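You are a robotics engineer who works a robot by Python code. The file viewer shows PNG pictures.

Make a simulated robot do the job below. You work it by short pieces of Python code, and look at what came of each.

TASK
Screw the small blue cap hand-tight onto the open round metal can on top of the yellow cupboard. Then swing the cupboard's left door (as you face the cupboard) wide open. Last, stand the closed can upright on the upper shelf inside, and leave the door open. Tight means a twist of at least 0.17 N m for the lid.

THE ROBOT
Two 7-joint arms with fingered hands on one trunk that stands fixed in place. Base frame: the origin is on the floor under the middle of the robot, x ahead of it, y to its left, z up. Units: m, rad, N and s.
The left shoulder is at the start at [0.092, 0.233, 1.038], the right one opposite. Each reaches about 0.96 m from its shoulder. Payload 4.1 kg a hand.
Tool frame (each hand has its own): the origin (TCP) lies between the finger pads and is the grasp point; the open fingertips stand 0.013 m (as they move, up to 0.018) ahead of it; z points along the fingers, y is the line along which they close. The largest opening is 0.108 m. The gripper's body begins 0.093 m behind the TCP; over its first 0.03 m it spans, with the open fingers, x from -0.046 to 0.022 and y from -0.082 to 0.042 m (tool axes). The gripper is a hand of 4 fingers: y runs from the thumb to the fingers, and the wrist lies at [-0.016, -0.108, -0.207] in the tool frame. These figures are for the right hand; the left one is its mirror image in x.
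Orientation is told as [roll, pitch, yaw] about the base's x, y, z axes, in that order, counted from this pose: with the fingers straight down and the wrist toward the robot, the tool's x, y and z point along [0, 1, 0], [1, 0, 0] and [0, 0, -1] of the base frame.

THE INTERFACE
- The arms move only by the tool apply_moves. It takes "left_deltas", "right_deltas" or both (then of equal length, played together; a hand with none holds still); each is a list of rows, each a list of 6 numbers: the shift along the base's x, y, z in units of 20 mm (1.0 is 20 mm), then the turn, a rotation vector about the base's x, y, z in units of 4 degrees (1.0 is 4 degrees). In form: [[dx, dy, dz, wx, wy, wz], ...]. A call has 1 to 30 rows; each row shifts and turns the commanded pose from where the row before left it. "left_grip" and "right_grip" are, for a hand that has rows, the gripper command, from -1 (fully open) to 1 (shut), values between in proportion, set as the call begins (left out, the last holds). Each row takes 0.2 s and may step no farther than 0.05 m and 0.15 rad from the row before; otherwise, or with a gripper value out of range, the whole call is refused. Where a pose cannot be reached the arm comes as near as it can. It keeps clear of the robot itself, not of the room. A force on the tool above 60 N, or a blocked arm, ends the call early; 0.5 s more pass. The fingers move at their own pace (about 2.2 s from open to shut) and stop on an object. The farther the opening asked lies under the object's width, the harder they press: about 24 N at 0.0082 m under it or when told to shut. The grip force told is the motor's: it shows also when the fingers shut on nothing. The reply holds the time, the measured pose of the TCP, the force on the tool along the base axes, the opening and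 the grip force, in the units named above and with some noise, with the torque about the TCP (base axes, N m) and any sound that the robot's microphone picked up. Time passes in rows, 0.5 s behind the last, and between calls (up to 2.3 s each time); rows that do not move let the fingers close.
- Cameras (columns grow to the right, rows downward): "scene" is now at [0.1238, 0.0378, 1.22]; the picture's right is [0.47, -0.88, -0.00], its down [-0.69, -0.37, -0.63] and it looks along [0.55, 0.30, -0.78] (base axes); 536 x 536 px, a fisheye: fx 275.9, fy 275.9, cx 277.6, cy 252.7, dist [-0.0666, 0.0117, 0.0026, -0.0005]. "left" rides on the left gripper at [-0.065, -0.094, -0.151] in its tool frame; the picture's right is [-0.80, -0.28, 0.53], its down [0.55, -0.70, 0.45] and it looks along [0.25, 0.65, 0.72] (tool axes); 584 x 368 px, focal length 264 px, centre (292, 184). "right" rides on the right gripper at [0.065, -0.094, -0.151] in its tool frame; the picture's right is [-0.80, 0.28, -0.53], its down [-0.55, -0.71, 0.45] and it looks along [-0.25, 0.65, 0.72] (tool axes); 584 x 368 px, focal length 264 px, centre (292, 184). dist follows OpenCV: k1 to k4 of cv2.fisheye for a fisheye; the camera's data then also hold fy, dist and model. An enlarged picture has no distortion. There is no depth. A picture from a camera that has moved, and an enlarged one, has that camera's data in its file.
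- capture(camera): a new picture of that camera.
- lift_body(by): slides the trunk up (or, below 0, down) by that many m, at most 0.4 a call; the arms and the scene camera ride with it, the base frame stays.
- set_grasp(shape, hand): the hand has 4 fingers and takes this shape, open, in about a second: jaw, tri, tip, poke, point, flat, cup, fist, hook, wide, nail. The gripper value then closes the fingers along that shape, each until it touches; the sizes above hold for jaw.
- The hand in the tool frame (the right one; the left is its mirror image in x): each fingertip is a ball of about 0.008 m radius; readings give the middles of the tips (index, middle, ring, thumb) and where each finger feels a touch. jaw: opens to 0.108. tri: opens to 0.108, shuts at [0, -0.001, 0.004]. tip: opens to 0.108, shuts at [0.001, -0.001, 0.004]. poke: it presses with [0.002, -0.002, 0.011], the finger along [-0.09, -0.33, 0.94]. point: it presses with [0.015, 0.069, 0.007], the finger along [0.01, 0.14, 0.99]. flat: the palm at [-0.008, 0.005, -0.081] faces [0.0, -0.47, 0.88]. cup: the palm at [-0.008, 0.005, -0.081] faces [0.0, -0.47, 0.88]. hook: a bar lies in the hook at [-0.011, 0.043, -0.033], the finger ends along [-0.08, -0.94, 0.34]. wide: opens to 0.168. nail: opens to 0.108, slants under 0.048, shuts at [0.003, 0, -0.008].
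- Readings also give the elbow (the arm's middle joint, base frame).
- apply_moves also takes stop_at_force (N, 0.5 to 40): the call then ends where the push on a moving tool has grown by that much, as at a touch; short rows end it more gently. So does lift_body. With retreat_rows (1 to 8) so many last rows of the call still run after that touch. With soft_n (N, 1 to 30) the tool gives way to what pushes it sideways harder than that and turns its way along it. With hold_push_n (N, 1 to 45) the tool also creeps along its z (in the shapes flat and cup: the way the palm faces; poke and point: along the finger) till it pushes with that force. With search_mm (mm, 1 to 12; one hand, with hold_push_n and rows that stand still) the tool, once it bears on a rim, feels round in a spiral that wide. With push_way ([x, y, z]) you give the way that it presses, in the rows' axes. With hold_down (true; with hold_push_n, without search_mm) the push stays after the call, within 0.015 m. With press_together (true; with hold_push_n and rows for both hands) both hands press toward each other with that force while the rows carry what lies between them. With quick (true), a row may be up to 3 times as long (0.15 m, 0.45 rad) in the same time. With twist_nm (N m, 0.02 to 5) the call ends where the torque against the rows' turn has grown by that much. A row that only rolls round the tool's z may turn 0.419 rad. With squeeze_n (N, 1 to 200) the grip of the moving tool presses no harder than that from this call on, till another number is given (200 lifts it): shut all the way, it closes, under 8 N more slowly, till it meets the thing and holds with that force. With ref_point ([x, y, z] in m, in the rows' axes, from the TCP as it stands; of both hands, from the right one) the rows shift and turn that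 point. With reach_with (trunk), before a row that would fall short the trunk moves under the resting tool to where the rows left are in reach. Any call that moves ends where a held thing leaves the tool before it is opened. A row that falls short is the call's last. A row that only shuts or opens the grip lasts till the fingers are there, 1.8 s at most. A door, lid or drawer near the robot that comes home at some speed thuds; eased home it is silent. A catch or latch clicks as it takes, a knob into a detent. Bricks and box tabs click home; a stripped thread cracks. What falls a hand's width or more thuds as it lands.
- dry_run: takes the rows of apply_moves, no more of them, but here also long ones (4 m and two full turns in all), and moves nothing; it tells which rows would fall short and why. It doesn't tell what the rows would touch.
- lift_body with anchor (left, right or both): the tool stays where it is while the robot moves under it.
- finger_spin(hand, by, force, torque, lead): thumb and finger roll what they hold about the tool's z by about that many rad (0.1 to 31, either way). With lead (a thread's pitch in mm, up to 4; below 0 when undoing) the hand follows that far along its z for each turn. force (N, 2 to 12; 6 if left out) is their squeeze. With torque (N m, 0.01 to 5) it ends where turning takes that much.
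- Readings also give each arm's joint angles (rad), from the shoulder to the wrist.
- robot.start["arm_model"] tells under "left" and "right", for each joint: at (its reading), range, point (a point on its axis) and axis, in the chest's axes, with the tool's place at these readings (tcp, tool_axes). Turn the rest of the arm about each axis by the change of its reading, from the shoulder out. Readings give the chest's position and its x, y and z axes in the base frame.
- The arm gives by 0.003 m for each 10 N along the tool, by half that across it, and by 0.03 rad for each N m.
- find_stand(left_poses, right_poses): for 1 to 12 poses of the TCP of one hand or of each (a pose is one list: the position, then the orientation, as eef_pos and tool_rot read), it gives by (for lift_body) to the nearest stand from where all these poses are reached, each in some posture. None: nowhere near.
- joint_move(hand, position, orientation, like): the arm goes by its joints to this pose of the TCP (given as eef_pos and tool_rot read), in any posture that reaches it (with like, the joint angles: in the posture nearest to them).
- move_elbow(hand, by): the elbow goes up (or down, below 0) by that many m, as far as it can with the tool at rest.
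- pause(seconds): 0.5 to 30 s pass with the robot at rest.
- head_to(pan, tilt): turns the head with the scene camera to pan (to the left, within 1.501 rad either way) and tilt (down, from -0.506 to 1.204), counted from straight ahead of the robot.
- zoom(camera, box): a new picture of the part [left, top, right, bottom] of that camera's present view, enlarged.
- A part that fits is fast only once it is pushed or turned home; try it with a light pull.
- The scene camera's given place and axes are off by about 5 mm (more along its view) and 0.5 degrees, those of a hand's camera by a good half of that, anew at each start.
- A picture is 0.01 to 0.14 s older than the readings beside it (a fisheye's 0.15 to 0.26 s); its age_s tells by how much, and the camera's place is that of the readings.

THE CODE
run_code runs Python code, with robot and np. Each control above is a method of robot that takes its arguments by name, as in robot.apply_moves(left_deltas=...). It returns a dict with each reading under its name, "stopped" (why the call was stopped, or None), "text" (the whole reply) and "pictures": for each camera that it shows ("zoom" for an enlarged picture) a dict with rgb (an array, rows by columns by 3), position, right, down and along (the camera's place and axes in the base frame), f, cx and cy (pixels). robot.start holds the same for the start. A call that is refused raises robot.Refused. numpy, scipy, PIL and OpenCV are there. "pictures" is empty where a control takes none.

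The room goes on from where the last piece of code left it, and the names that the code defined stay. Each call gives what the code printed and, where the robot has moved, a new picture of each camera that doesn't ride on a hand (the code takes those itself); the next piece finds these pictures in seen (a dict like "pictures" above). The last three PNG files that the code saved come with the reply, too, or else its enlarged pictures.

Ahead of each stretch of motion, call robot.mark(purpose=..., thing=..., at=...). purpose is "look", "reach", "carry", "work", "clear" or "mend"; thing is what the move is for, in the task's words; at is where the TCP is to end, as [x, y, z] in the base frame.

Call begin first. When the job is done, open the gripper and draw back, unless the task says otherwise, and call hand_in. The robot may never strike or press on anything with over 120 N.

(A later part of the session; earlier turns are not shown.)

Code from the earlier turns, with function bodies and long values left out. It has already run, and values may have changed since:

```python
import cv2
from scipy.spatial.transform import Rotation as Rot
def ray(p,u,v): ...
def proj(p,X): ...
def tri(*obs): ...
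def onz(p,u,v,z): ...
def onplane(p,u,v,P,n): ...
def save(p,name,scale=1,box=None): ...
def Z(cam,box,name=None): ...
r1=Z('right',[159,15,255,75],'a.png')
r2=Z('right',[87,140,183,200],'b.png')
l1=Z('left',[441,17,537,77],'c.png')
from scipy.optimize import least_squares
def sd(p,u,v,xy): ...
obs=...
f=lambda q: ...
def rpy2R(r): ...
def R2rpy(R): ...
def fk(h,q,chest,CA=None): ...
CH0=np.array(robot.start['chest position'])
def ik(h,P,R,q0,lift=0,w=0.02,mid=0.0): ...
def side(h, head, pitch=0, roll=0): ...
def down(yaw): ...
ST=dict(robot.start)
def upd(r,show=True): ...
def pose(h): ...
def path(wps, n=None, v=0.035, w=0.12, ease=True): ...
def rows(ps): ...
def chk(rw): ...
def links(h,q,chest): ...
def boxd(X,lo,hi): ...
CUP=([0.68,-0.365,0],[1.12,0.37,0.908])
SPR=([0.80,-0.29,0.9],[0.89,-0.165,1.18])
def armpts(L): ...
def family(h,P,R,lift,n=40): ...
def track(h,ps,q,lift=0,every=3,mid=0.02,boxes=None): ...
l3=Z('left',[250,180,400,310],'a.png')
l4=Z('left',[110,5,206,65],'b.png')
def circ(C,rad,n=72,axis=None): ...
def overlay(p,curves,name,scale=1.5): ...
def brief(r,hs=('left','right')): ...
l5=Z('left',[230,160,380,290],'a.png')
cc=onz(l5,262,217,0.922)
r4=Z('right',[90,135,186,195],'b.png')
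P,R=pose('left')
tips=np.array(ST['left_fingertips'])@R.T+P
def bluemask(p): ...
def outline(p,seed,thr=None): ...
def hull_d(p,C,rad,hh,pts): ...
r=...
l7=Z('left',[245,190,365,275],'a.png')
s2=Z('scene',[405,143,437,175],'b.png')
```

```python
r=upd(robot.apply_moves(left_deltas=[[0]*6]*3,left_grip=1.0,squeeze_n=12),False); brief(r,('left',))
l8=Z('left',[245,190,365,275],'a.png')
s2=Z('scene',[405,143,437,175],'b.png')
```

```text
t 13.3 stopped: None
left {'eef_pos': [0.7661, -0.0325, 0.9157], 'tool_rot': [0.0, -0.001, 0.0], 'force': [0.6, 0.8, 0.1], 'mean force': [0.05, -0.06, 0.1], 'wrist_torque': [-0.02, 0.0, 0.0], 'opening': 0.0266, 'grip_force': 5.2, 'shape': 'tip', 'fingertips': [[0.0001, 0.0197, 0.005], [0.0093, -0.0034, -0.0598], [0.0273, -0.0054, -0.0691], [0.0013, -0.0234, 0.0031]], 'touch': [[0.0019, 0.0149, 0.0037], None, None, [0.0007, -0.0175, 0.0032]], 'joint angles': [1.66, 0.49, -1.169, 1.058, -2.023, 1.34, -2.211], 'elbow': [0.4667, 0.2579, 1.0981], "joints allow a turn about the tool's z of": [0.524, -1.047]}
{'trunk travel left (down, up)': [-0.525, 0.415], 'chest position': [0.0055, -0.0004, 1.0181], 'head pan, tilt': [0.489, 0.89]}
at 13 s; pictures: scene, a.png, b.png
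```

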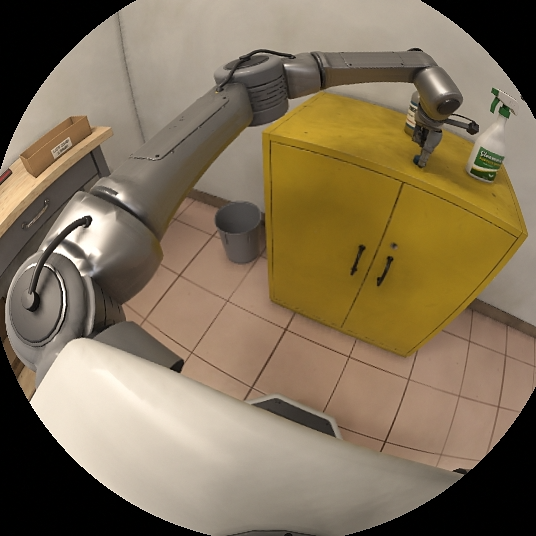

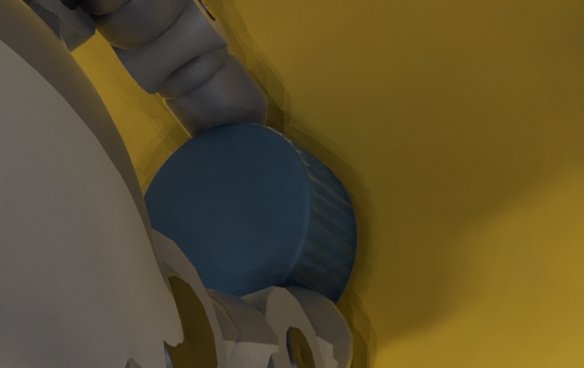

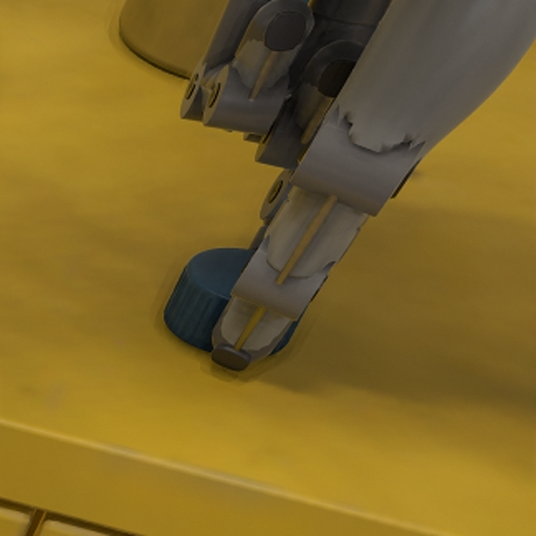

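```python
def handpts(h,P,R):
    s=1 if h=='right' else -1
    pts=[[x,y,z] for x in(-0.045,0.022) for y,z in((0.075,0.01),(0.07,-0.05),(0.042,-0.1),(-0.07,0.01),(-0.075,-0.06),(-0.082,-0.11),(0,-0.15))]+[[0.065+a,-0.094+b,-0.151+c_] for a in(-.02,.025) for b in(-.02,.02) for c_ in(-.02,.02)]+[[-0.016,-0.108,-0.207]]
    return (np.array(pts)*[s,1,1])@R.T+P
def Q(h): return np.array(ST[h+'_joint angles'])
def LIFT(): return ST['chest position'][2]-CH0[2]
def both(pl,pr,lift=None,boxes=None,every=2):
    lift=LIFT() if lift is None else lift; boxes=boxes or (CUP,SPR)
    ql,qr=Q('left'),Q('right')
    for i,(a,b) in enumerate(zip(pl,pr)):
        ql=ik('left',*a,ql,lift,w=0.05,mid=0.02)[0]; qr,e,er,_=ik('right',*b,qr,lift,w=0.05,mid=0.02)
        Al=armpts(links('left',ql,CH0+[0,0,lift]));Ar=armpts(links('right',qr,CH0+[0,0,lift]))
        Hl=handpts('left',*a);Hr=handpts('right',*b)
        dd=np.linalg.norm(np.vstack([Hl,Al])[:,None]-np.vstack([Hr,Ar])[None],axis=2).min()
        if i%every==0 or i==len(pl)-1: print(i,'L',ql.round(2),'R',qr.round(2),round(e,3),'gap',dd.round(3),'Rarm',[boxd(Ar,*x).min().round(3).item() for x in boxes],'Rhand',[boxd(Hr,*x).min().round(3).item() for x in boxes])
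    return ql,qr
CUP=([0.68,-0.365,0],[1.12,0.37,0.902])
CAN=np.array([0.951,-0.006])
Rg=side('right',40,20)
Pg=np.array([CAN[0],CAN[1],0.992])+0.007*Rg[:,2]
pre=Pg-0.10*np.array([np.cos(np.radians(24)),np.sin(np.radians(24)),-0.25])
print(Pg,pre)
P0,R0_=pose('left')
pl=path([(P0,R0_),(P0+[0,0.005,0.05],down(0)),(np.array([0.765,0.10,1.07]),down(8)),(np.array([0.76,0.21,1.13]),down(15))],n=14)
pr=path([pose('right'),(np.array([0.73,-0.095,1.13]),side('right',22,42,-22)),(pre,side('right',36,20))],n=20)
pl=pl+[pl[-1]]*9; pr=[pr[0]]*3+pr
print(chk(rows(pl)),chk(rows(pr)))
ql,qr=both(pl,pr)
q=track('right',path([pr[-1],(Pg,Rg)],n=4),qr,every=2)
for S in([0.78,0.05],[0.76,0.08],[0.80,0.06]):
  for hd in(40,50):
    Rs=side('right',hd,20)
    print(S,hd);track('right',path([(Pg,Rg),(np.r_[S,0.992]+0.007*Rs[:,2],Rs)],n=8),q,every=100)
  track('left',path([pl[-1],(np.r_[S,1.08],down(15))],n=4),ql,every=100)
print(robot.dry_run(left_deltas=rows(pl),right_deltas=rows(pr))['text'])
```

```text
[ 0.956  -0.0018  0.9896] [ 0.8647 -0.0424  1.0146]
(23, np.float64(0.0322), np.float64(0.032)) (23, np.float64(0.0337), np.float64(0.132))
0 L [ 1.67  0.48 -1.19  1.03 -2.01  1.32 -2.22] R [ 1.67  0.97 -0.66  1.7   1.34 -1.95  0.98] 0.0 gap 0.121 Rarm [0.386, 0.296] Rhand [0.286, 0.085]
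2 L [ 1.72  0.5  -1.21  1.01 -1.95  1.34 -2.25] R [ 1.72  1.02 -0.76  1.71  1.4  -1.88  1.  ] 0.0 gap 0.099 Rarm [0.409, 0.296] Rhand [0.286, 0.085]
4 L [ 1.78  0.53 -1.21  0.98 -1.89  1.37 -2.29] R [ 1.77  1.06 -0.85  1.74  1.42 -1.81  1.05] 0.0 gap 0.087 Rarm [0.427, 0.298] Rhand [0.287, 0.084]
6 L [ 1.82  0.63 -1.23  1.   -1.84  1.41 -2.31] R [ 1.79  1.1  -0.93  1.85  1.34 -1.74  1.28] 0.0 gap 0.12 Rarm [0.436, 0.305] Rhand [0.291, 0.081]
8 L [ 1.85  0.73 -1.26  1.02 -1.79  1.44 -2.33] R [ 1.8   1.09 -1.02  1.97  1.17 -1.72  1.6 ] 0.0 gap 0.125 Rarm [0.431, 0.305] Rhand [0.269, 0.074]
10 L [ 1.89  0.8  -1.28  1.   -1.76  1.47 -2.36] R [ 1.8   1.06 -1.12  2.03  1.01 -1.73  1.89] 0.0 gap 0.118 Rarm [0.415, 0.294] Rhand [0.241, 0.062]
12 L [ 1.92  0.87 -1.31  0.98 -1.73  1.49 -2.4 ] R [ 1.79  1.   -1.2   2.03  0.87 -1.74  2.14] 0.0 gap 0.126 Rarm [0.383, 0.278] Rhand [0.212, 0.046]
14 L [ 1.94  0.91 -1.34  0.96 -1.71  1.49 -2.43] R [ 1.75  0.94 -1.25  2.    0.76 -1.73  2.34] 0.0 gap 0.118 Rarm [0.349, 0.26] Rhand [0.186, 0.032]
16 L [ 1.95  0.91 -1.36  0.96 -1.69  1.48 -2.43] R [ 1.7   0.89 -1.26  1.96  0.66 -1.67  2.48] 0.0 gap 0.102 Rarm [0.313, 0.239] Rhand [0.165, 0.031]
18 L [ 1.96  0.91 -1.38  0.96 -1.67  1.47 -2.42] R [ 1.59  0.82 -1.26  1.86  0.53 -1.56  2.59] 0.0 gap 0.098 Rarm [0.258, 0.21] Rhand [0.136, 0.016]
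20 L [ 1.97  0.91 -1.4   0.96 -1.66  1.47 -2.42] R [ 1.46  0.73 -1.22  1.71  0.35 -1.4   2.7 ] 0.0 gap 0.122 Rarm [0.185, 0.172] Rhand [0.099, 0.014]
22 L [ 1.97  0.92 -1.42  0.96 -1.65  1.46 -2.42] R [ 1.36  0.65 -1.16  1.57  0.23 -1.26  2.74] 0.0 gap 0.153 Rarm [0.132, 0.146] Rhand [0.072, 0.023]
23 L [ 1.98  0.92 -1.43  0.96 -1.64  1.45 -2.42] R [ 1.32  0.62 -1.12  1.53  0.19 -1.23  2.74] 0.0 gap 0.16 Rarm [0.121, 0.141] Rhand [0.067, 0.024]
0 [ 0.865 -0.042  1.015] [ 1.31  0.61 -1.09  1.53  0.18 -1.23  2.71] 0.0 0.0 elb [ 0.46 -0.34  0.98] W5 [ 0.62 -0.06  1.01] [0.121, 0.141]
2 [ 0.91  -0.022  1.002] [ 1.32  0.49 -1.06  1.28  0.16 -1.07  2.64] 0.0 0.0 elb [ 0.46 -0.3   0.97] W5 [ 0.67 -0.04  1.  ] [0.096, 0.121]
4 [ 0.956 -0.002  0.99 ] [ 1.36  0.36 -1.04  0.98  0.16 -0.87  2.58] 0.0 0.0 elb [ 0.47 -0.25  0.97] W5 [ 0.72 -0.03  0.99] [0.08, 0.12]
[0.78, 0.05] 40
0 [ 0.956 -0.002  0.99 ] [ 1.35  0.35 -1.02  0.97  0.15 -0.87  2.57] 0.0 0.0 elb [ 0.47 -0.25  0.97] W5 [ 0.72 -0.02  0.99] [0.079, 0.12]
8 [0.785 0.054 0.99 ] [ 1.11  0.3  -0.85  1.65 -0.08 -1.44  2.48] 0.0 0.0 elb [ 0.44 -0.26  0.88] W5 [0.55 0.04 0.99] [0.144, 0.254]
[0.78, 0.05] 50
0 [ 0.956 -0.002  0.99 ] [ 1.35  0.35 -1.02  0.97  0.15 -0.87  2.57] 0.0 0.0 elb [ 0.47 -0.25  0.97] W5 [ 0.72 -0.02  0.99] [0.079, 0.12]
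8 [0.784 0.055 0.99 ] [ 1.09  0.39 -0.84  1.7   0.04 -1.26  2.41] 0.0 0.0 elb [ 0.44 -0.29  0.88] W5 [ 0.55 -0.    0.99] [0.14, 0.229]
0 [0.76 0.21 1.13] [ 1.98  0.92 -1.44  0.96 -1.64  1.45 -2.42] 0.0 0.0 elb [0.39 0.38 1.23] W5 [0.67 0.25 1.36] [0.391, 0.405]
4 [0.78 0.05 1.08] [ 2.    0.58 -1.48  0.8  -1.65  1.42 -2.25] 0.0 0.0 elb [0.43 0.26 1.22] W5 [0.7  0.09 1.32] [0.341, 0.241]
[0.76, 0.08] 40
0 [ 0.956 -0.002  0.99 ] [ 1.35  0.35 -1.02  0.97  0.15 -0.87  2.57] 0.0 0.0 elb [ 0.47 -0.25  0.97] W5 [ 0.72 -0.02  0.99] [0.079, 0.12]
8 [0.765 0.084 0.99 ] [ 1.12  0.24 -0.87  1.65 -0.12 -1.5   2.49] 0.0 0.0 elb [ 0.44 -0.23  0.87] W5 [0.53 0.07 0.99] [0.154, 0.29]
[0.76, 0.08] 50
0 [ 0.956 -0.002  0.99 ] [ 1.35  0.35 -1.02  0.97  0.15 -0.87  2.57] 0.0 0.0 elb [ 0.47 -0.25  0.97] W5 [ 0.72 -0.02  0.99] [0.079, 0.12]
8 [0.764 0.085 0.99 ] [ 1.1   0.33 -0.86  1.72  0.   -1.33  2.43] 0.0 0.0 elb [ 0.44 -0.27  0.88] W5 [0.53 0.03 0.99] [0.149, 0.263]
0 [0.76 0.21 1.13] [ 1.98  0.92 -1.44  0.96 -1.64  1.45 -2.42] 0.0 0.0 elb [0.39 0.38 1.23] W5 [0.67 0.25 1.36] [0.391, 0.405]
4 [0.76 0.08 1.08] [ 1.99  0.7  -1.49  0.97 -1.65  1.43 -2.2 ] 0.0 0.0 elb [0.42 0.3  1.23] W5 [0.68 0.12 1.32] [0.341, 0.275]
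[0.8, 0.06] 40
0 [ 0.956 -0.002  0.99 ] [ 1.35  0.35 -1.02  0.97  0.15 -0.87  2.57] 0.0 0.0 elb [ 0.47 -0.25  0.97] W5 [ 0.72 -0.02  0.99] [0.079, 0.12]
8 [0.805 0.064 0.99 ] [ 1.14  0.28 -0.85  1.55 -0.08 -1.38  2.49] 0.0 0.0 elb [ 0.45 -0.25  0.89] W5 [0.57 0.05 0.99] [0.136, 0.248]
[0.8, 0.06] 50
0 [ 0.956 -0.002  0.99 ] [ 1.35  0.35 -1.02  0.97  0.15 -0.87  2.57] 0.0 0.0 elb [ 0.47 -0.25  0.97] W5 [ 0.72 -0.02  0.99] [0.079, 0.12]
8 [0.804 0.065 0.99 ] [ 1.12  0.36 -0.85  1.61  0.05 -1.21  2.41] 0.0 0.0 elb [ 0.44 -0.28  0.89] W5 [0.57 0.01 0.99] [0.133, 0.221]
0 [0.76 0.21 1.13] [ 1.98  0.92 -1.44  0.96 -1.64  1.45 -2.42] 0.0 0.0 elb [0.39 0.38 1.23] W5 [0.67 0.25 1.36] [0.391, 0.405]
4 [0.8  0.06 1.08] [ 1.98  0.55 -1.48  0.69 -1.65  1.4  -2.33] 0.0 0.0 elb [0.44 0.25 1.21] W5 [0.72 0.1  1.32] [0.341, 0.243]
every row is in reach
left fingertips at the last pose, as now bent (base frame): [[0.78, 0.215, 1.125], [0.754, 0.217, 1.19], [0.747, 0.234, 1.199], [0.737, 0.204, 1.127]]
right fingertips at the last pose, as now bent (base frame): [[0.905, -0.086, 1.022], [0.9, -0.091, 1.004], [0.892, -0.097, 0.989], [0.828, 0.008, 1.008]]
at 13 s; pictures: scene
```

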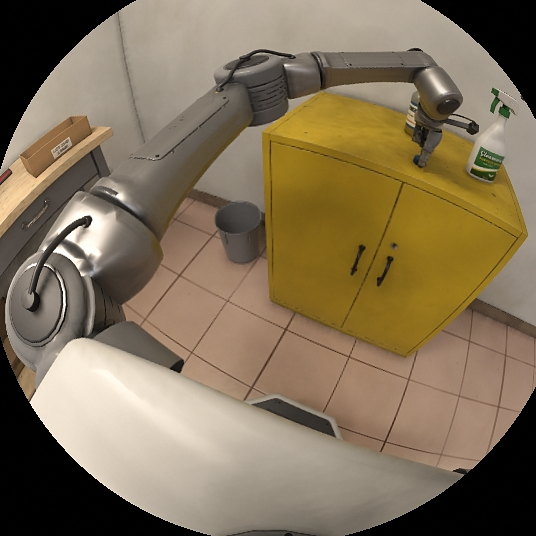

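```python
Rg=side('right',37,20)
Pg=np.array([CAN[0],CAN[1],0.992])+0.007*Rg[:,2]
pre=Pg-0.10*np.array([np.cos(np.radians(15)),np.sin(np.radians(15)),-0.25])
P0,R0_=pose('left')
pl=path([(P0,R0_),(P0+[0,0.005,0.045],down(0)),(np.array([0.765,0.11,1.07]),down(8)),(np.array([0.755,0.24,1.13]),down(15))],n=15)
pr=path([pose('right'),(np.array([0.715,-0.06,1.13]),side('right',18,42,-22)),(pre,side('right',30,20))],n=20)
pl=pl+[pl[-1]]*9; pr=[pr[0]]*4+pr
print(chk(rows(pl)),chk(rows(pr)))
ql,qr=both(pl,pr,every=3)
mh=min(boxd(handpts('right',*b),*SPR).min() for b in pr); print(mh)
if mh>0.035:
    robot.mark(purpose='reach',thing='open round metal can (right hand), while the left lifts the small blue cap',at=list(map(float,pre)))
    r=upd(robot.apply_moves(left_deltas=rows(pl),right_deltas=rows(pr)),False); brief(r)
    Rc=robot.capture(camera='right')['pictures']['right']; save(Rc,'a.png',1.5)
    l9=Z('left',[245,190,365,275],'b.png')
```

```text
(24, np.float64(0.0321), np.float64(0.03)) (24, np.float64(0.0355), np.float64(0.136))
0 L [ 1.67  0.48 -1.19  1.03 -2.01  1.32 -2.22] R [ 1.67  0.97 -0.66  1.7   1.34 -1.95  0.98] 0.0 gap 0.121 Rarm [0.386, 0.296] Rhand [0.286, 0.085]
3 L [ 1.75  0.51 -1.21  0.99 -1.92  1.35 -2.27] R [ 1.75  1.04 -0.8   1.71  1.42 -1.84  1.  ] 0.0 gap 0.089 Rarm [0.419, 0.296] Rhand [0.286, 0.085]
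6 L [ 1.82  0.63 -1.23  1.01 -1.84  1.4  -2.31] R [ 1.81  1.09 -0.93  1.79  1.41 -1.76  1.16] 0.0 gap 0.118 Rarm [0.439, 0.302] Rhand [0.289, 0.083]
9 L [ 1.86  0.77 -1.27  1.03 -1.77  1.44 -2.35] R [ 1.86  1.06 -1.08  1.96  1.19 -1.74  1.66] 0.0 gap 0.127 Rarm [0.437, 0.308] Rhand [0.271, 0.077]
12 L [ 1.9   0.9  -1.3   1.01 -1.73  1.47 -2.41] R [ 1.89  0.96 -1.24  2.02  0.98 -1.79  2.12] 0.0 gap 0.114 Rarm [0.403, 0.301] Rhand [0.229, 0.071]
15 L [ 1.93  0.97 -1.34  0.99 -1.69  1.48 -2.46] R [ 1.86  0.86 -1.35  1.99  0.83 -1.81  2.46] 0.0 gap 0.109 Rarm [0.355, 0.287] Rhand [0.189, 0.066]
18 L [ 1.94  0.97 -1.38  0.99 -1.67  1.47 -2.45] R [ 1.77  0.79 -1.37  1.91  0.69 -1.72  2.67] 0.0 gap 0.09 Rarm [0.301, 0.259] Rhand [0.154, 0.051]
21 L [ 1.96  0.98 -1.4   0.99 -1.65  1.46 -2.45] R [ 1.57  0.68 -1.35  1.7   0.42 -1.51  2.84] 0.0 gap 0.118 Rarm [0.194, 0.203] Rhand [0.1, 0.039]
24 L [ 1.97  0.98 -1.43  0.99 -1.63  1.45 -2.45] R [ 1.41  0.59 -1.25  1.51  0.22 -1.35  2.87] 0.0 gap 0.158 Rarm [0.124, 0.168] Rhand [0.067, 0.045]
0.03875934566009255
t 19.4 stopped: None
left {'eef_pos': [0.7547, 0.2405, 1.1295], 'tool_rot': [0.007, 0.004, 0.258], 'force': [-0.9, 0.3, 0.2], 'wrist_torque': [-0.01, -0.01, -0.02], 'opening': 0.0261, 'grip_force': 5.9, 'shape': 'tip', 'fingertips': [[0.0001, 0.0197, 0.005], [0.0088, -0.0032, -0.0625], [0.0269, -0.0053, -0.0693], [0.0013, -0.0234, 0.0031]], 'touch': [[0.0021, 0.0153, 0.004], None, None, [0.0016, -0.0178, 0.0024]], 'joint angles': [1.819, 0.946, -1.065, 1.016, -1.885, 1.613, -2.475], 'elbow': [0.4018, 0.4018, 1.1961], "joints allow a turn about the tool's z of": [0.349, -1.222]}
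right {'eef_pos': [0.8589, -0.0263, 1.0144], 'tool_rot': [1.217, -0.002, -1.046], 'force': [-0.2, -0.6, 0.1], 'wrist_torque': [0.0, 0.0, 0.0], 'opening': 0.1077, 'grip_force': 0.0, 'shape': 'jaw', 'fingertips': [[0.0088, 0.0612, 0.0043], [-0.01, 0.0623, 0.0037], [-0.028, 0.0612, -0.0002], [-0.0068, -0.0609, 0.002]], 'joint angles': [1.306, 0.508, -1.045, 1.506, 0.112, -1.398, 2.71], 'elbow': [0.4595, -0.3099, 0.9685], "joints allow a turn about the tool's z of": [2.094, -1.745]}
{'trunk travel left (down, up)': [-0.525, 0.415], 'chest position': [0.0057, -0.0005, 1.0174], 'head pan, tilt': [0.489, 0.89]}
at 19 s; pictures: scene, a.png, b.png
```

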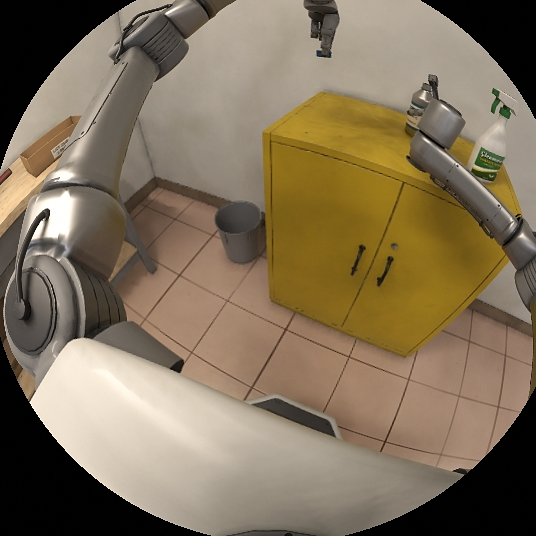

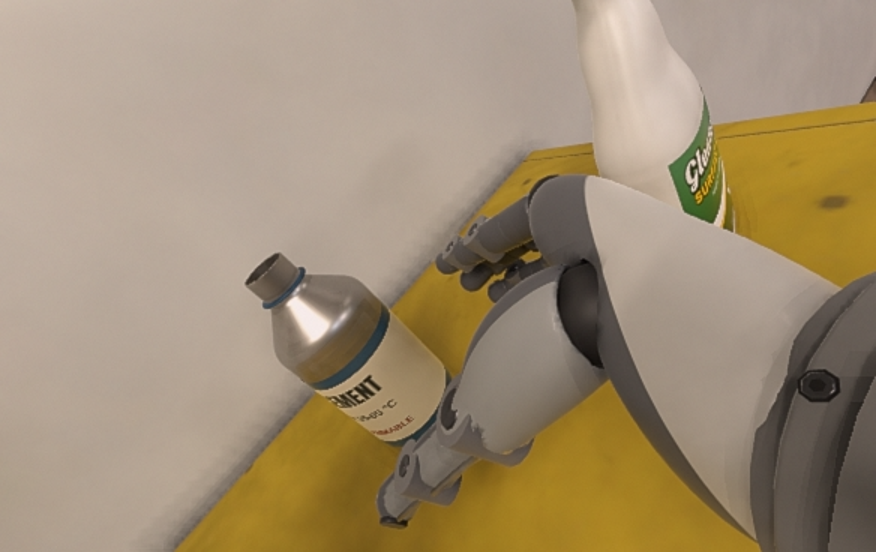

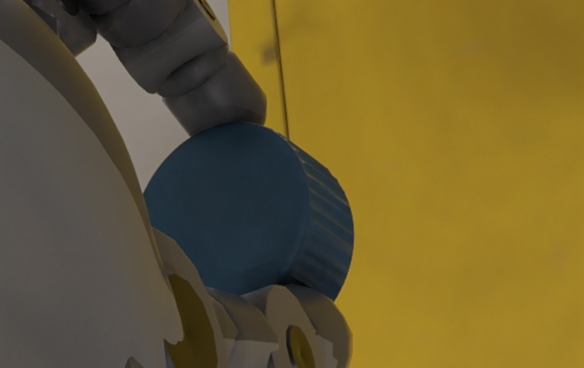

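```python
r5=Z('right',[140,155,236,215],'a.png')
r6=Z('right',[150,160,330,310],'b.png')
s3=Z('scene',[305,30,345,70],'c.png')
```

```text
at 19 s; pictures: a.png, b.png, c.png
```

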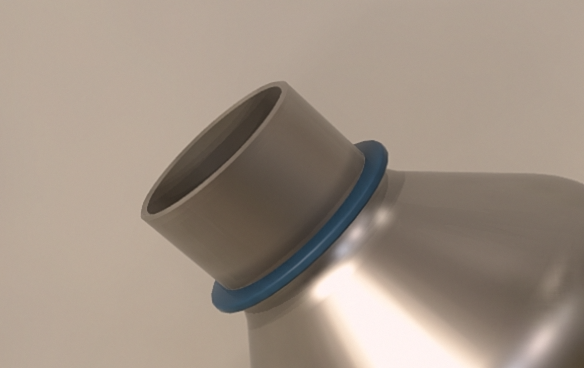

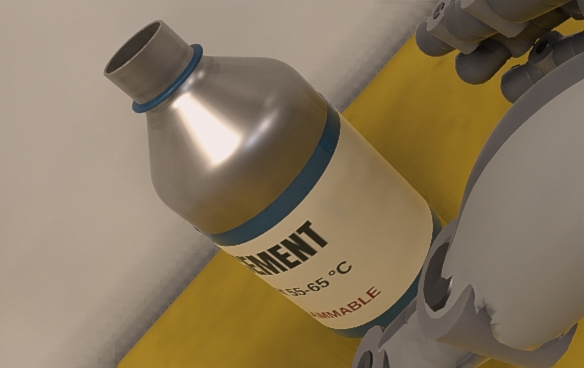

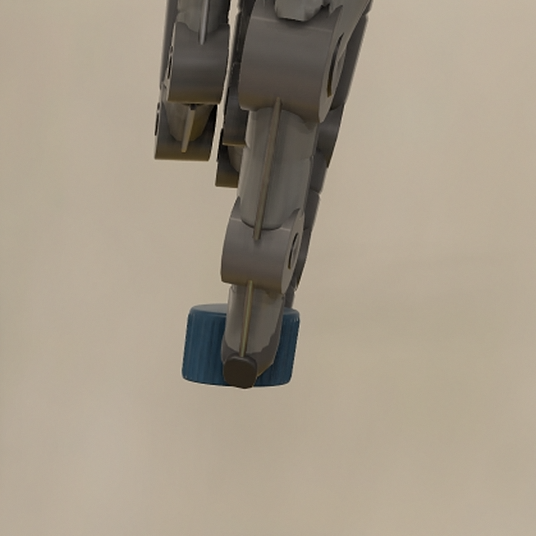

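```python
print(tri((r5,213.5,149.5),(r1,301,119)),tri((r5,213.5,149.5),(l4,168,146.5)),tri((r5,213.5,149.5),(r1,301,119),(l4,168,146.5)))
a=ray(r5,141,217)[1];b=ray(r5,286,82)[1]; print('neck half angle',np.arccos(a@b)/2)
for u,v in((217,246),(310,315),(340,112),(428,203)): print(sd(r6,u,v,CAN))
obs2=obs+[(r6,217,246,-1),(r6,310,315,-1),(r6,340,112,1),(r6,428,203,1)]
res=least_squares(lambda q:[sd(p,u,v,q[:2])-s*q[2] for p,u,v,s in obs2],[0.95,0,0.03]);print(res.x,res.fun)
P,R=pose('right'); tips=np.array(ST['right_fingertips'])@R.T+P
print([proj(r6,t).round() for t in tips])
M=tri((r5,213.5,149.5),(r1,301,119))[0]; print(np.linalg.norm(M-r5['position'])*np.arccos(a@b)/2)
for u,v,nm in((300,227,'ring'),): print(nm,tri((r5,u,v),(r1,283,172)))
```

```text
(array([ 0.9586, -0.0042,  1.0751]), [0.0002, 0.0002]) (array([ 0.9519, -0.0054,  1.0803]), [0.0039, 0.0039]) (array([ 0.9515, -0.0058,  1.0802]), [0.0039, 0.0007, 0.004])
neck half angle 0.05393437692403877
-0.03649355387242577
-0.03636231366246673
0.033566810420221777
0.03304088663819467
[ 0.9516 -0.0057  0.0352] [ 0.0004  0.0002  0.0008  0.001   0.0008  0.0008  0.0007  0.0008 -0.001  -0.0009 -0.0013 -0.0018]
[array([437.,  30.]), array([481.,  57.]), array([526.,  82.]), array([355., 425.])]
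0.013714142728495839
ring (array([ 0.9591, -0.0042,  1.058 ]), [0.0, 0.0])
at 19 s; pictures: none, as the robot has not moved
```

```python
CAN=np.array([0.955,-0.005])
Rg=side('right',37,20)
Pg=np.array([CAN[0],CAN[1],0.988])+0.006*Rg[:,2]
pr=path([pose('right'),(Pg,Rg)],n=6)
print(chk(rows(pr))); track('right',pr,Q('right'),every=6)
print('tip clearance',min(np.linalg.norm((np.array(ST['right_fingertips'])@R.T+P)[:,:2]-CAN,axis=1).min() for P,R in pr)-0.0354-0.008)
robot.mark(purpose='reach',thing='open round metal can',at=list(map(float,Pg)))
r=upd(robot.apply_moves(right_deltas=rows(pr)),False); brief(r,('right',))
Rc=robot.capture(camera='right')['pictures']['right']; save(Rc,'a.png',1.5)
r7=Z('right',[170,130,330,300],'b.png')
```

```text
(6, np.float64(0.0209), np.float64(0.024))
0 [ 0.859 -0.026  1.014] [ 1.29  0.49 -1.02  1.48  0.1  -1.39  2.69] 0.0 0.0 elb [ 0.46 -0.3   0.96] W5 [ 0.62 -0.01  1.01] [0.125, 0.17]
6 [ 0.96  -0.002  0.986] [ 1.34  0.29 -0.94  0.92  0.07 -0.91  2.55] 0.0 0.0 elb [ 0.47 -0.23  0.96] W5 [ 0.72 -0.01  0.98] [0.074, 0.128]
tip clearance 0.008978622446978786
t 21.2 stopped: None
right {'eef_pos': [0.9612, -0.0008, 0.9862], 'tool_rot': [1.225, 0.005, -0.931], 'force': [0.7, 0.1, 0.6], 'wrist_torque': [-0.02, -0.01, 0.0], 'opening': 0.1077, 'grip_force': 0.0, 'shape': 'jaw', 'fingertips': [[0.0088, 0.0612, 0.0043], [-0.01, 0.0623, 0.0037], [-0.028, 0.0612, -0.0002], [-0.0068, -0.0609, 0.002]], 'joint angles': [1.363, 0.33, -1.033, 0.958, 0.115, -0.925, 2.627], 'elbow': [0.47, -0.2388, 0.9699], "joints allow a turn about the tool's z of": [1.047, -0.873]}
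{'trunk travel left (down, up)': [-0.525, 0.415], 'chest position': [0.0061, 0.0012, 1.0202], 'head pan, tilt': [0.489, 0.89]}
at 21 s; pictures: scene, a.png, b.png
```

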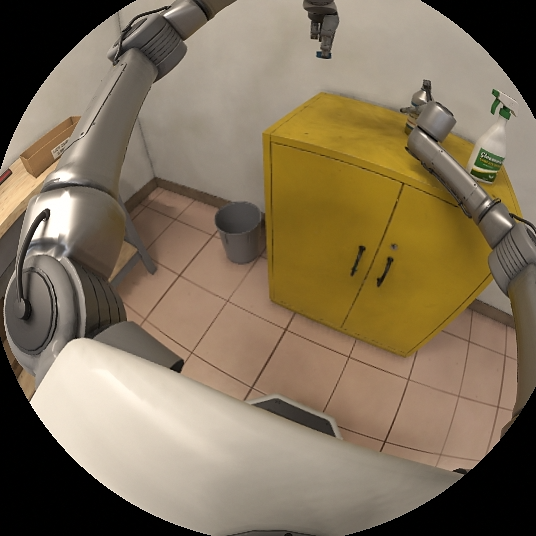

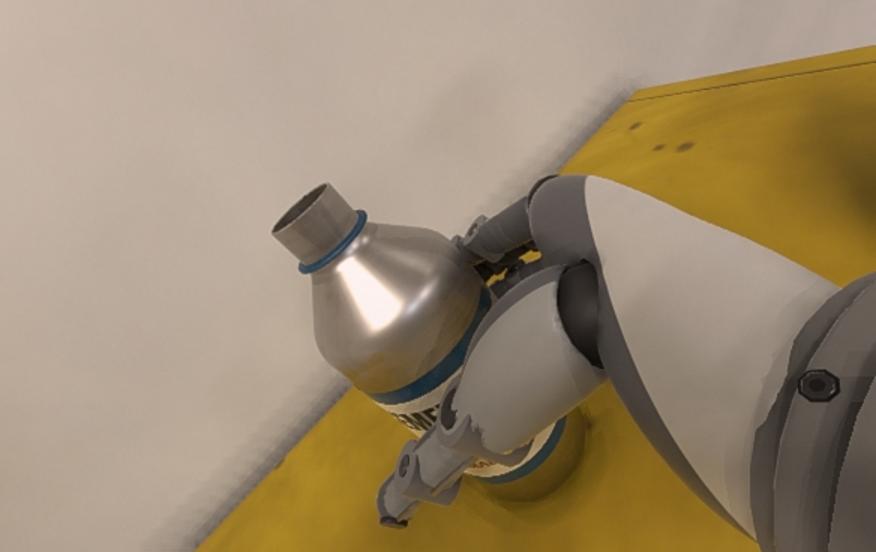

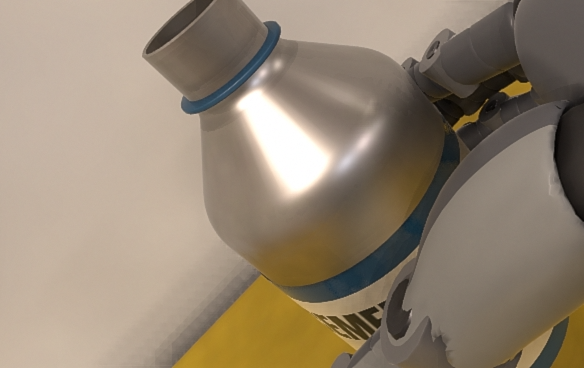

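```python
r8=Z('right',[165,110,277,190],'a.png'); r8b=Z('right',[290,265,410,345]); R8=Rc
mm=(np.array([272,233])+[328,183])/2/1.5
print(tri((Rc,*mm),(r5,213.5,149.5)),tri((Rc,*mm),(r1,301,119)))
r=upd(robot.apply_moves(right_deltas=[[0]*6]*6,right_grip=1.0,squeeze_n=22),False); brief(r,('right',))
r9=Z('right',[165,110,277,190],'b.png')
Rc=robot.capture(camera='right')['pictures']['right']; save(Rc,'c.png',1.5)
```

```text
(array([ 0.9687, -0.0043,  1.073 ]), [0.0001, 0.0001]) (array([ 0.9596, -0.0038,  1.0746]), [0.0, 0.0])
t 25.1 stopped: None
right {'eef_pos': [0.9603, -0.0005, 0.9864], 'tool_rot': [1.224, 0.003, -0.933], 'force': [0.3, 0.0, -0.4], 'mean force': [0.22, -0.16, -0.09], 'wrist_torque': [0.0, 0.01, 0.02], 'opening': 0.0595, 'grip_force': 22.2, 'shape': 'jaw', 'fingertips': [[0.0087, 0.0377, 0.004], [-0.0098, 0.0412, 0.0042], [-0.0263, 0.0413, 0.0002], [-0.0038, -0.039, 0.0024]], 'touch': [[0.0076, 0.0357, 0.0005], [-0.0092, 0.0359, 0.0052], [-0.0266, 0.0348, 0.0004], [-0.004, -0.0337, 0.0027]], 'joint angles': [1.361, 0.333, -1.033, 0.965, 0.115, -0.93, 2.627], 'elbow': [0.4687, -0.2386, 0.9721], "joints allow a turn about the tool's z of": [1.047, -0.873]}
{'trunk travel left (down, up)': [-0.525, 0.415], 'chest position': [0.0064, 0.0012, 1.0202], 'head pan, tilt': [0.489, 0.89]}
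at 25 s; pictures: scene, a.png, b.png, c.png
```

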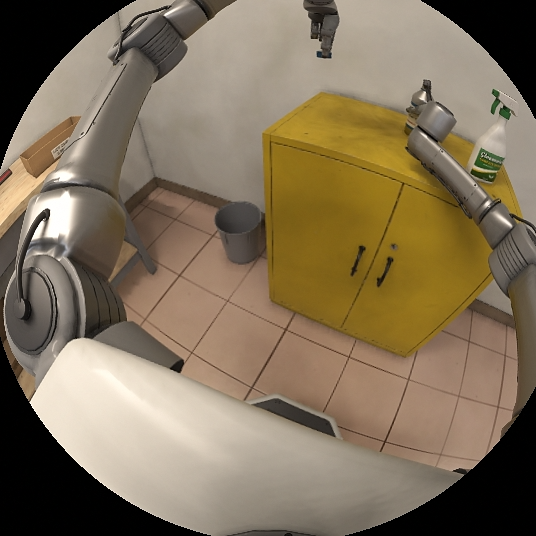

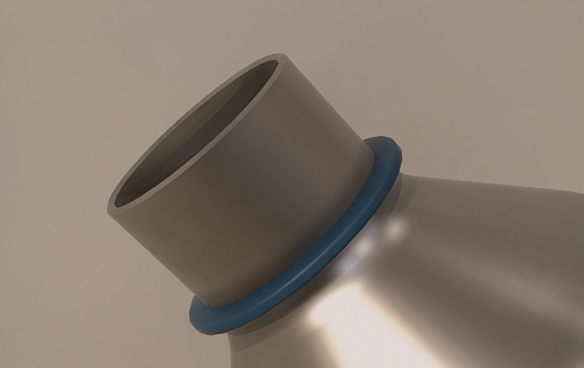

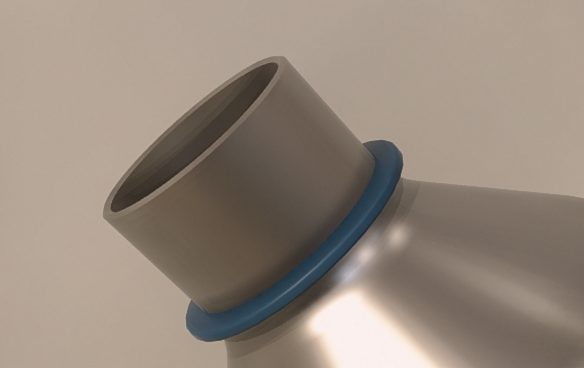

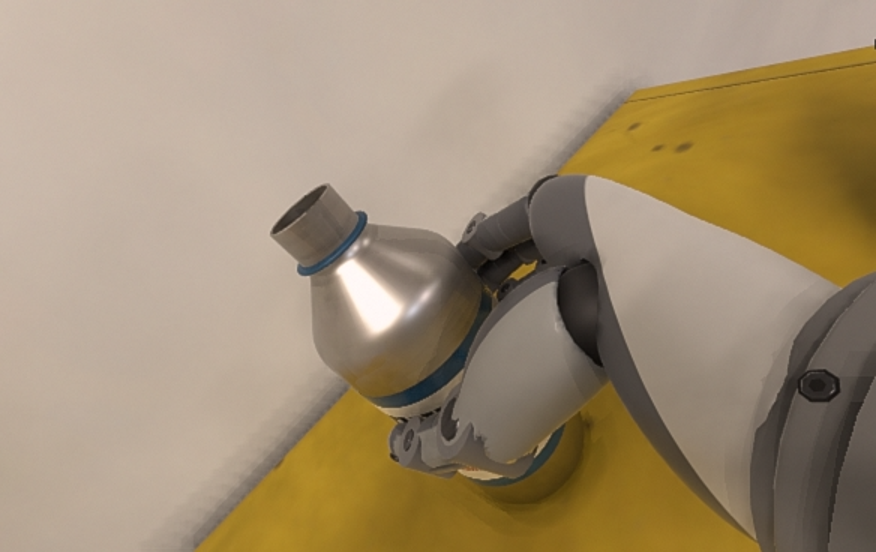

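```python
P,R=pose('right'); P=np.array([0.9605,-0.0006,0.9863])
MOUTH_T=R.T@(np.array([0.9595,-0.002,1.0746])-P); UP_T=R.T@np.array([0,0,1.]); print(MOUTH_T,UP_T)
ZG=0.9863
Rs=Rot.from_euler('z',10,degrees=True).as_matrix()@R
S=np.array([0.765,0.08])
Ps=np.r_[S,1.0746]-Rs@MOUTH_T
Rm=Rot.from_euler('z',4,degrees=True).as_matrix()@R
pr=path([(P,R),(P+[-0.012,0.005,0.016],R),((P+Ps)/2+[0,0,0.022],Rm),(Ps+[0.008,-0.003,0.014],Rs),(Ps+[0,0,0.004],Rs)],n=16)
pl=path([pose('left'),(np.array([0.765,0.15,1.138]),down(18)),(np.r_[S+[0.001,-0.001],1.125],down(20))],n=10)
pl=[pl[0]]*6+pl
print(chk(rows(pl)),chk(rows(pr)))
both(pl,pr,every=4)
print(robot.dry_run(left_deltas=rows(pl),right_deltas=rows(pr))['text'])
```

```text
[ 0.0825  0.0003 -0.0316] [ 0.9405 -0.003  -0.3399]
(16, np.float64(0.0193), np.float64(0.012)) (16, np.float64(0.0177), np.float64(0.023))
0 L [ 1.82  0.95 -1.09  1.01 -1.87  1.59 -2.48] R [ 1.36  0.31 -1.01  0.92  0.11 -0.91  2.61] 0.0 gap 0.197 Rarm [0.076, 0.131] Rhand [0.038, 0.066]
4 L [ 1.85  0.96 -1.18  1.   -1.8   1.55 -2.47] R [ 1.31  0.31 -0.9   1.09  0.06 -1.05  2.53] 0.0 gap 0.165 Rarm [0.094, 0.149] Rhand [0.057, 0.079]
8 L [ 1.91  0.91 -1.26  0.97 -1.76  1.53 -2.43] R [ 1.21  0.31 -0.82  1.37  0.   -1.21  2.46] 0.0 gap 0.113 Rarm [0.118, 0.191] Rhand [0.06, 0.102]
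12 L [ 1.99  0.75 -1.34  0.86 -1.74  1.54 -2.32] R [ 1.12  0.28 -0.78  1.59 -0.03 -1.32  2.38] 0.0 gap 0.05 Rarm [0.15, 0.238] Rhand [0.057, 0.133]
16 L [ 2.03  0.63 -1.41  0.8  -1.71  1.54 -2.23] R [ 1.04  0.23 -0.76  1.68 -0.1  -1.38  2.34] 0.0 gap 0.049 Rarm [0.15, 0.269] Rhand [0.042, 0.155]
every row is in reach
left fingertips at the last pose, as now bent (base frame): [[0.785, 0.085, 1.121], [0.76, 0.085, 1.187], [0.752, 0.101, 1.195], [0.743, 0.071, 1.122]]
right fingertips at the last pose, as now bent (base frame): [[0.797, 0.06, 0.998], [0.795, 0.053, 0.981], [0.788, 0.046, 0.965], [0.737, 0.108, 0.986]]
at 25 s; pictures: scene
```

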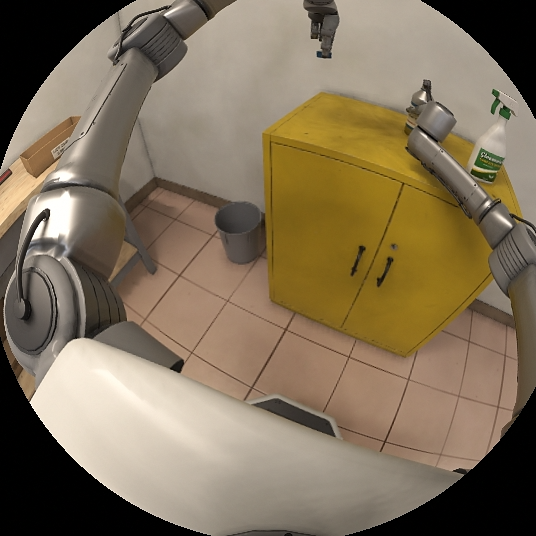

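```python
robot.mark(purpose='carry',thing='open round metal can and small blue cap',at=list(map(float,Ps)))
r=upd(robot.apply_moves(left_deltas=rows(pl),right_deltas=rows(pr)),False); brief(r)
if r['stopped'] is None:
    r=upd(robot.apply_moves(right_deltas=[[0,0,-0.1,0,0,0]]*4,stop_at_force=2.5),False); brief(r,('right',))
Rc=robot.capture(camera='right')['pictures']['right']; save(Rc,'a.png',1.5)
Lc=robot.capture(camera='left')['pictures']['left']; save(Lc,'b.png',1.5)
```

```text
t 29.5 stopped: None
left {'eef_pos': [0.7654, 0.0775, 1.1242], 'tool_rot': [0.003, -0.006, 0.349], 'force': [0.0, 0.3, 0.3], 'wrist_torque': [-0.05, 0.03, 0.02], 'opening': 0.0289, 'grip_force': 5.1, 'shape': 'tip', 'fingertips': [[0.0001, 0.0205, 0.0043], [0.0088, -0.0032, -0.0625], [0.0269, -0.0053, -0.0693], [0.001, -0.0239, 0.0017]], 'touch': [[0.0024, 0.0153, 0.0045], None, None, [0.0019, -0.0179, 0.0023]], 'joint angles': [1.943, 0.614, -1.129, 0.831, -1.955, 1.663, -2.241], 'elbow': [0.4324, 0.2763, 1.212], "joints allow a turn about the tool's z of": [0.698, -0.698]}
right {'eef_pos': [0.7654, 0.0801, 0.9905], 'tool_rot': [1.226, 0.004, -0.751], 'force': [1.4, -0.3, -2.8], 'wrist_torque': [-0.02, -0.01, 0.01], 'opening': 0.0595, 'grip_force': 22.6, 'shape': 'jaw', 'fingertips': [[0.0083, 0.0373, 0.004], [-0.0105, 0.0416, 0.0044], [-0.0273, 0.0401, -0.0007], [-0.0038, -0.039, 0.0024]], 'touch': [[0.0082, 0.0349, -0.0003], [-0.0092, 0.0353, 0.005], [-0.0264, 0.0355, -0.0001], [-0.0037, -0.0336, 0.0036]], 'joint angles': [1.216, 0.438, -1.031, 1.754, 0.063, -1.384, 2.642], 'elbow': [0.4536, -0.2932, 0.9223], "joints allow a turn about the tool's z of": [1.745, -1.571]}
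{'trunk travel left (down, up)': [-0.525, 0.415], 'chest position': [0.0067, -0.0002, 1.0146], 'head pan, tilt': [0.489, 0.89]}
t 30.9 stopped: stopped in row 4 (right hand): the force on the tool changed by as much as was asked; the commanded pose now lies on the row's line, as far along as the tool got
right {'eef_pos': [0.7654, 0.0818, 0.9881], 'tool_rot': [1.224, 0.004, -0.751], 'force': [0.0, -0.8, -2.7], 'wrist_torque': [0.0, 0.04, -0.02], 'opening': 0.0591, 'grip_force': 21.7, 'shape': 'jaw', 'fingertips': [[0.0096, 0.0382, 0.0047], [-0.0095, 0.0411, 0.004], [-0.0273, 0.0401, -0.0007], [-0.0038, -0.039, 0.0024]], 'touch': [[0.0081, 0.035, 0.0006], [-0.0087, 0.0348, 0.0041], [-0.027, 0.0348, 0.0], [-0.0042, -0.034, 0.0035]], 'joint angles': [1.21, 0.431, -1.03, 1.747, 0.058, -1.381, 2.641], 'elbow': [0.4543, -0.2915, 0.923], "joints allow a turn about the tool's z of": [1.745, -1.571]}
{'trunk travel left (down, up)': [-0.523, 0.417], 'chest position': [0.0066, -0.0003, 1.0146], 'head pan, tilt': [0.489, 0.89], 'stopped in row 4 (right hand)': "the force on the tool changed by as much as was asked; the commanded pose now lies on the row's line, as far along as the tool got"}
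at 31 s; pictures: scene, a.png, b.png
```

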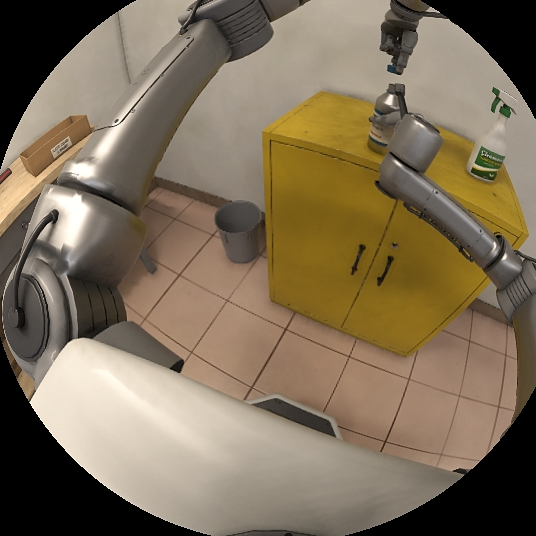

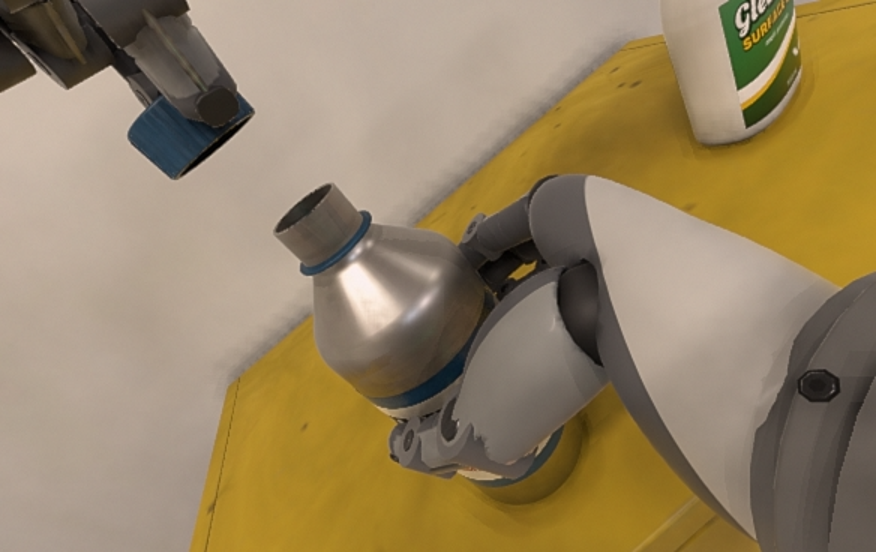

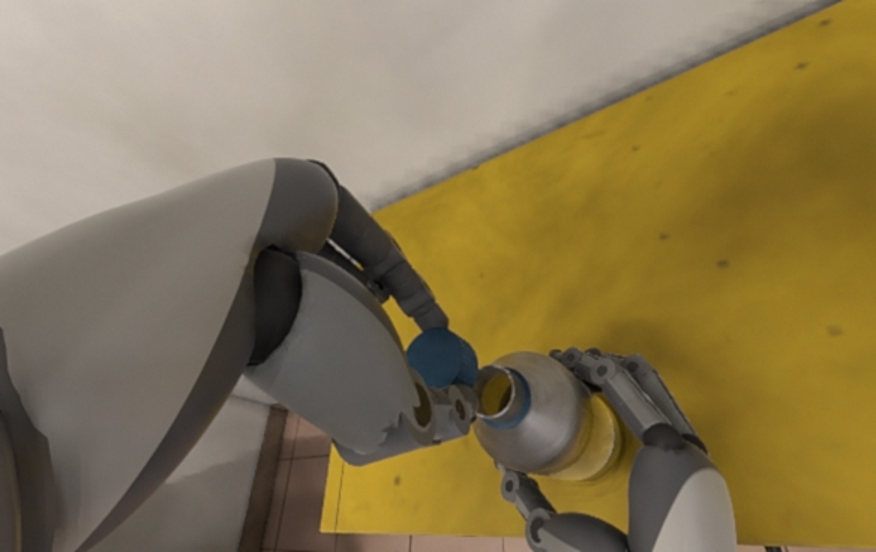

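```python
ra=Z('right',[60,45,270,190],'a.png')
la=Z('left',[260,210,380,290],'b.png')
sa=Z('scene',[378,55,418,100],'c.png')
```

```text
at 31 s; pictures: a.png, b.png, c.png
```

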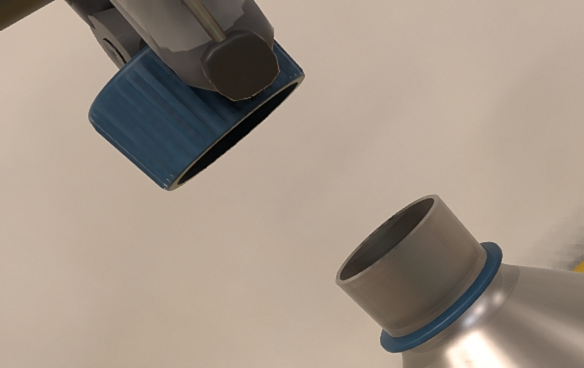

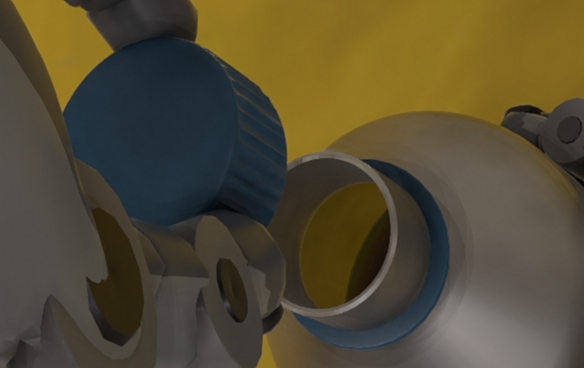

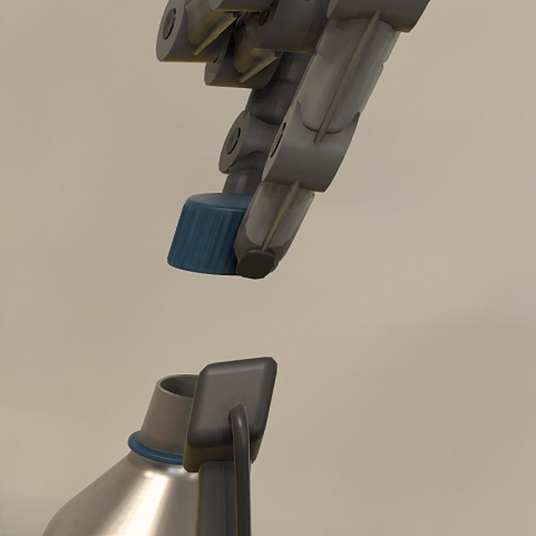

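```python
def projN(p,X,off=np.zeros(3)):
    d=X-(p['position']+off); return np.c_[p['cx']+p['f']*(d@p['right'])/(d@p['along']),p['cy']+p['f']*(d@p['down'])/(d@p['along'])]
def cdist(p,X,pts,off=np.zeros(3)):
    uv=projN(p,X,off); a=uv; b=np.roll(uv,-1,0); out=[]
    for q in np.array(pts,float):
        t=np.clip(((q-a)*(b-a)).sum(1)/((b-a)**2).sum(1),0,1); d=q-(a+t[:,None]*(b-a)); n=np.linalg.norm(d,axis=1); i=n.argmin()
        e=(b-a)[i]; out.append(n[i]*np.sign(e[0]*d[i][1]-e[1]*d[i][0]))
    return np.array(out)
def model(q):
    ax=np.array([q[3],q[4],1]);ax/=np.linalg.norm(ax)
    return circ(q[:3],q[5]-0.0003,120,ax),circ(q[:3]-ax*q[6],q[5],120,ax),circ(q[7:10],q[10],120),ax
def resid(q):
    top,bot,mo,ax=model(q); off=q[11:14]
    e=[cdist(la,top,[(62,128),(100,67),(160,38),(205,48),(228,85),(236,135),(222,188)],off),
       cdist(la,bot,[(268,98),(286,150),(282,195),(270,220)],off),
       cdist(la,mo,[(325,152),(372,168),(398,230),(380,290),(322,317),(288,165),(282,302)],off),
       (projN(ra,(q[:3]-ax*q[6])[None])[0]-[236.5,133.5])*0.7,(projN(ra,q[7:10][None])[0]-[386,238.5])*0.7,
       cdist(ra,bot,[(168,190),(305,77),(243,139),(230,126)]),cdist(ra,mo,[(335,281),(437,196),(378,229),(395,250)]),cdist(ra,top,[(89,118),(115,75),(147,47)]),
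       off/0.004]
    return np.concatenate(e)
q0=np.r_[0.765,0.08,1.125,0,0,0.0167,0.014,0.765,0.08,1.075,0.0137,0,0,0]
s=least_squares(resid,q0,x_scale=0.001); q=s.x; print(q.round(4), s.fun.round(1))
top,bot,mo,ax=model(q); print('cap bottom - mouth',q[:3]-ax*q[6]-q[7:10])
overlay(ra,[top[::2],bot[::2],mo[::2]],'a.png'); lb=dict(la); lb['position']=la['position']+q[11:14]; overlay(lb,[top[::2],bot[::2],mo[::2]],'b.png')
```

```text
[ 0.7605  0.0843  1.1234 -0.0946 -0.0036  0.0168  0.0165  0.7565  0.0767  1.0763  0.0146 -0.0037 -0.001   0.0018] [ 0.7 -2.7  0.1  5.1  0.4 -0.6 -0.9 -4.4 -2.4  0.8  0.9  0.4 -0.7 -0.9  3.2  0.3  1.4 -1.9 -1.4  0.7  0.7 -1.1  0.2  1.8  3.8  5.3 -1.8 -3.6  0.7  1.5 -3.6
 -1.5 -2.2 -0.9 -0.3  0.5]
cap bottom - mouth [0.0055 0.0076 0.0307]
at 31 s; pictures: a.png, b.png
```

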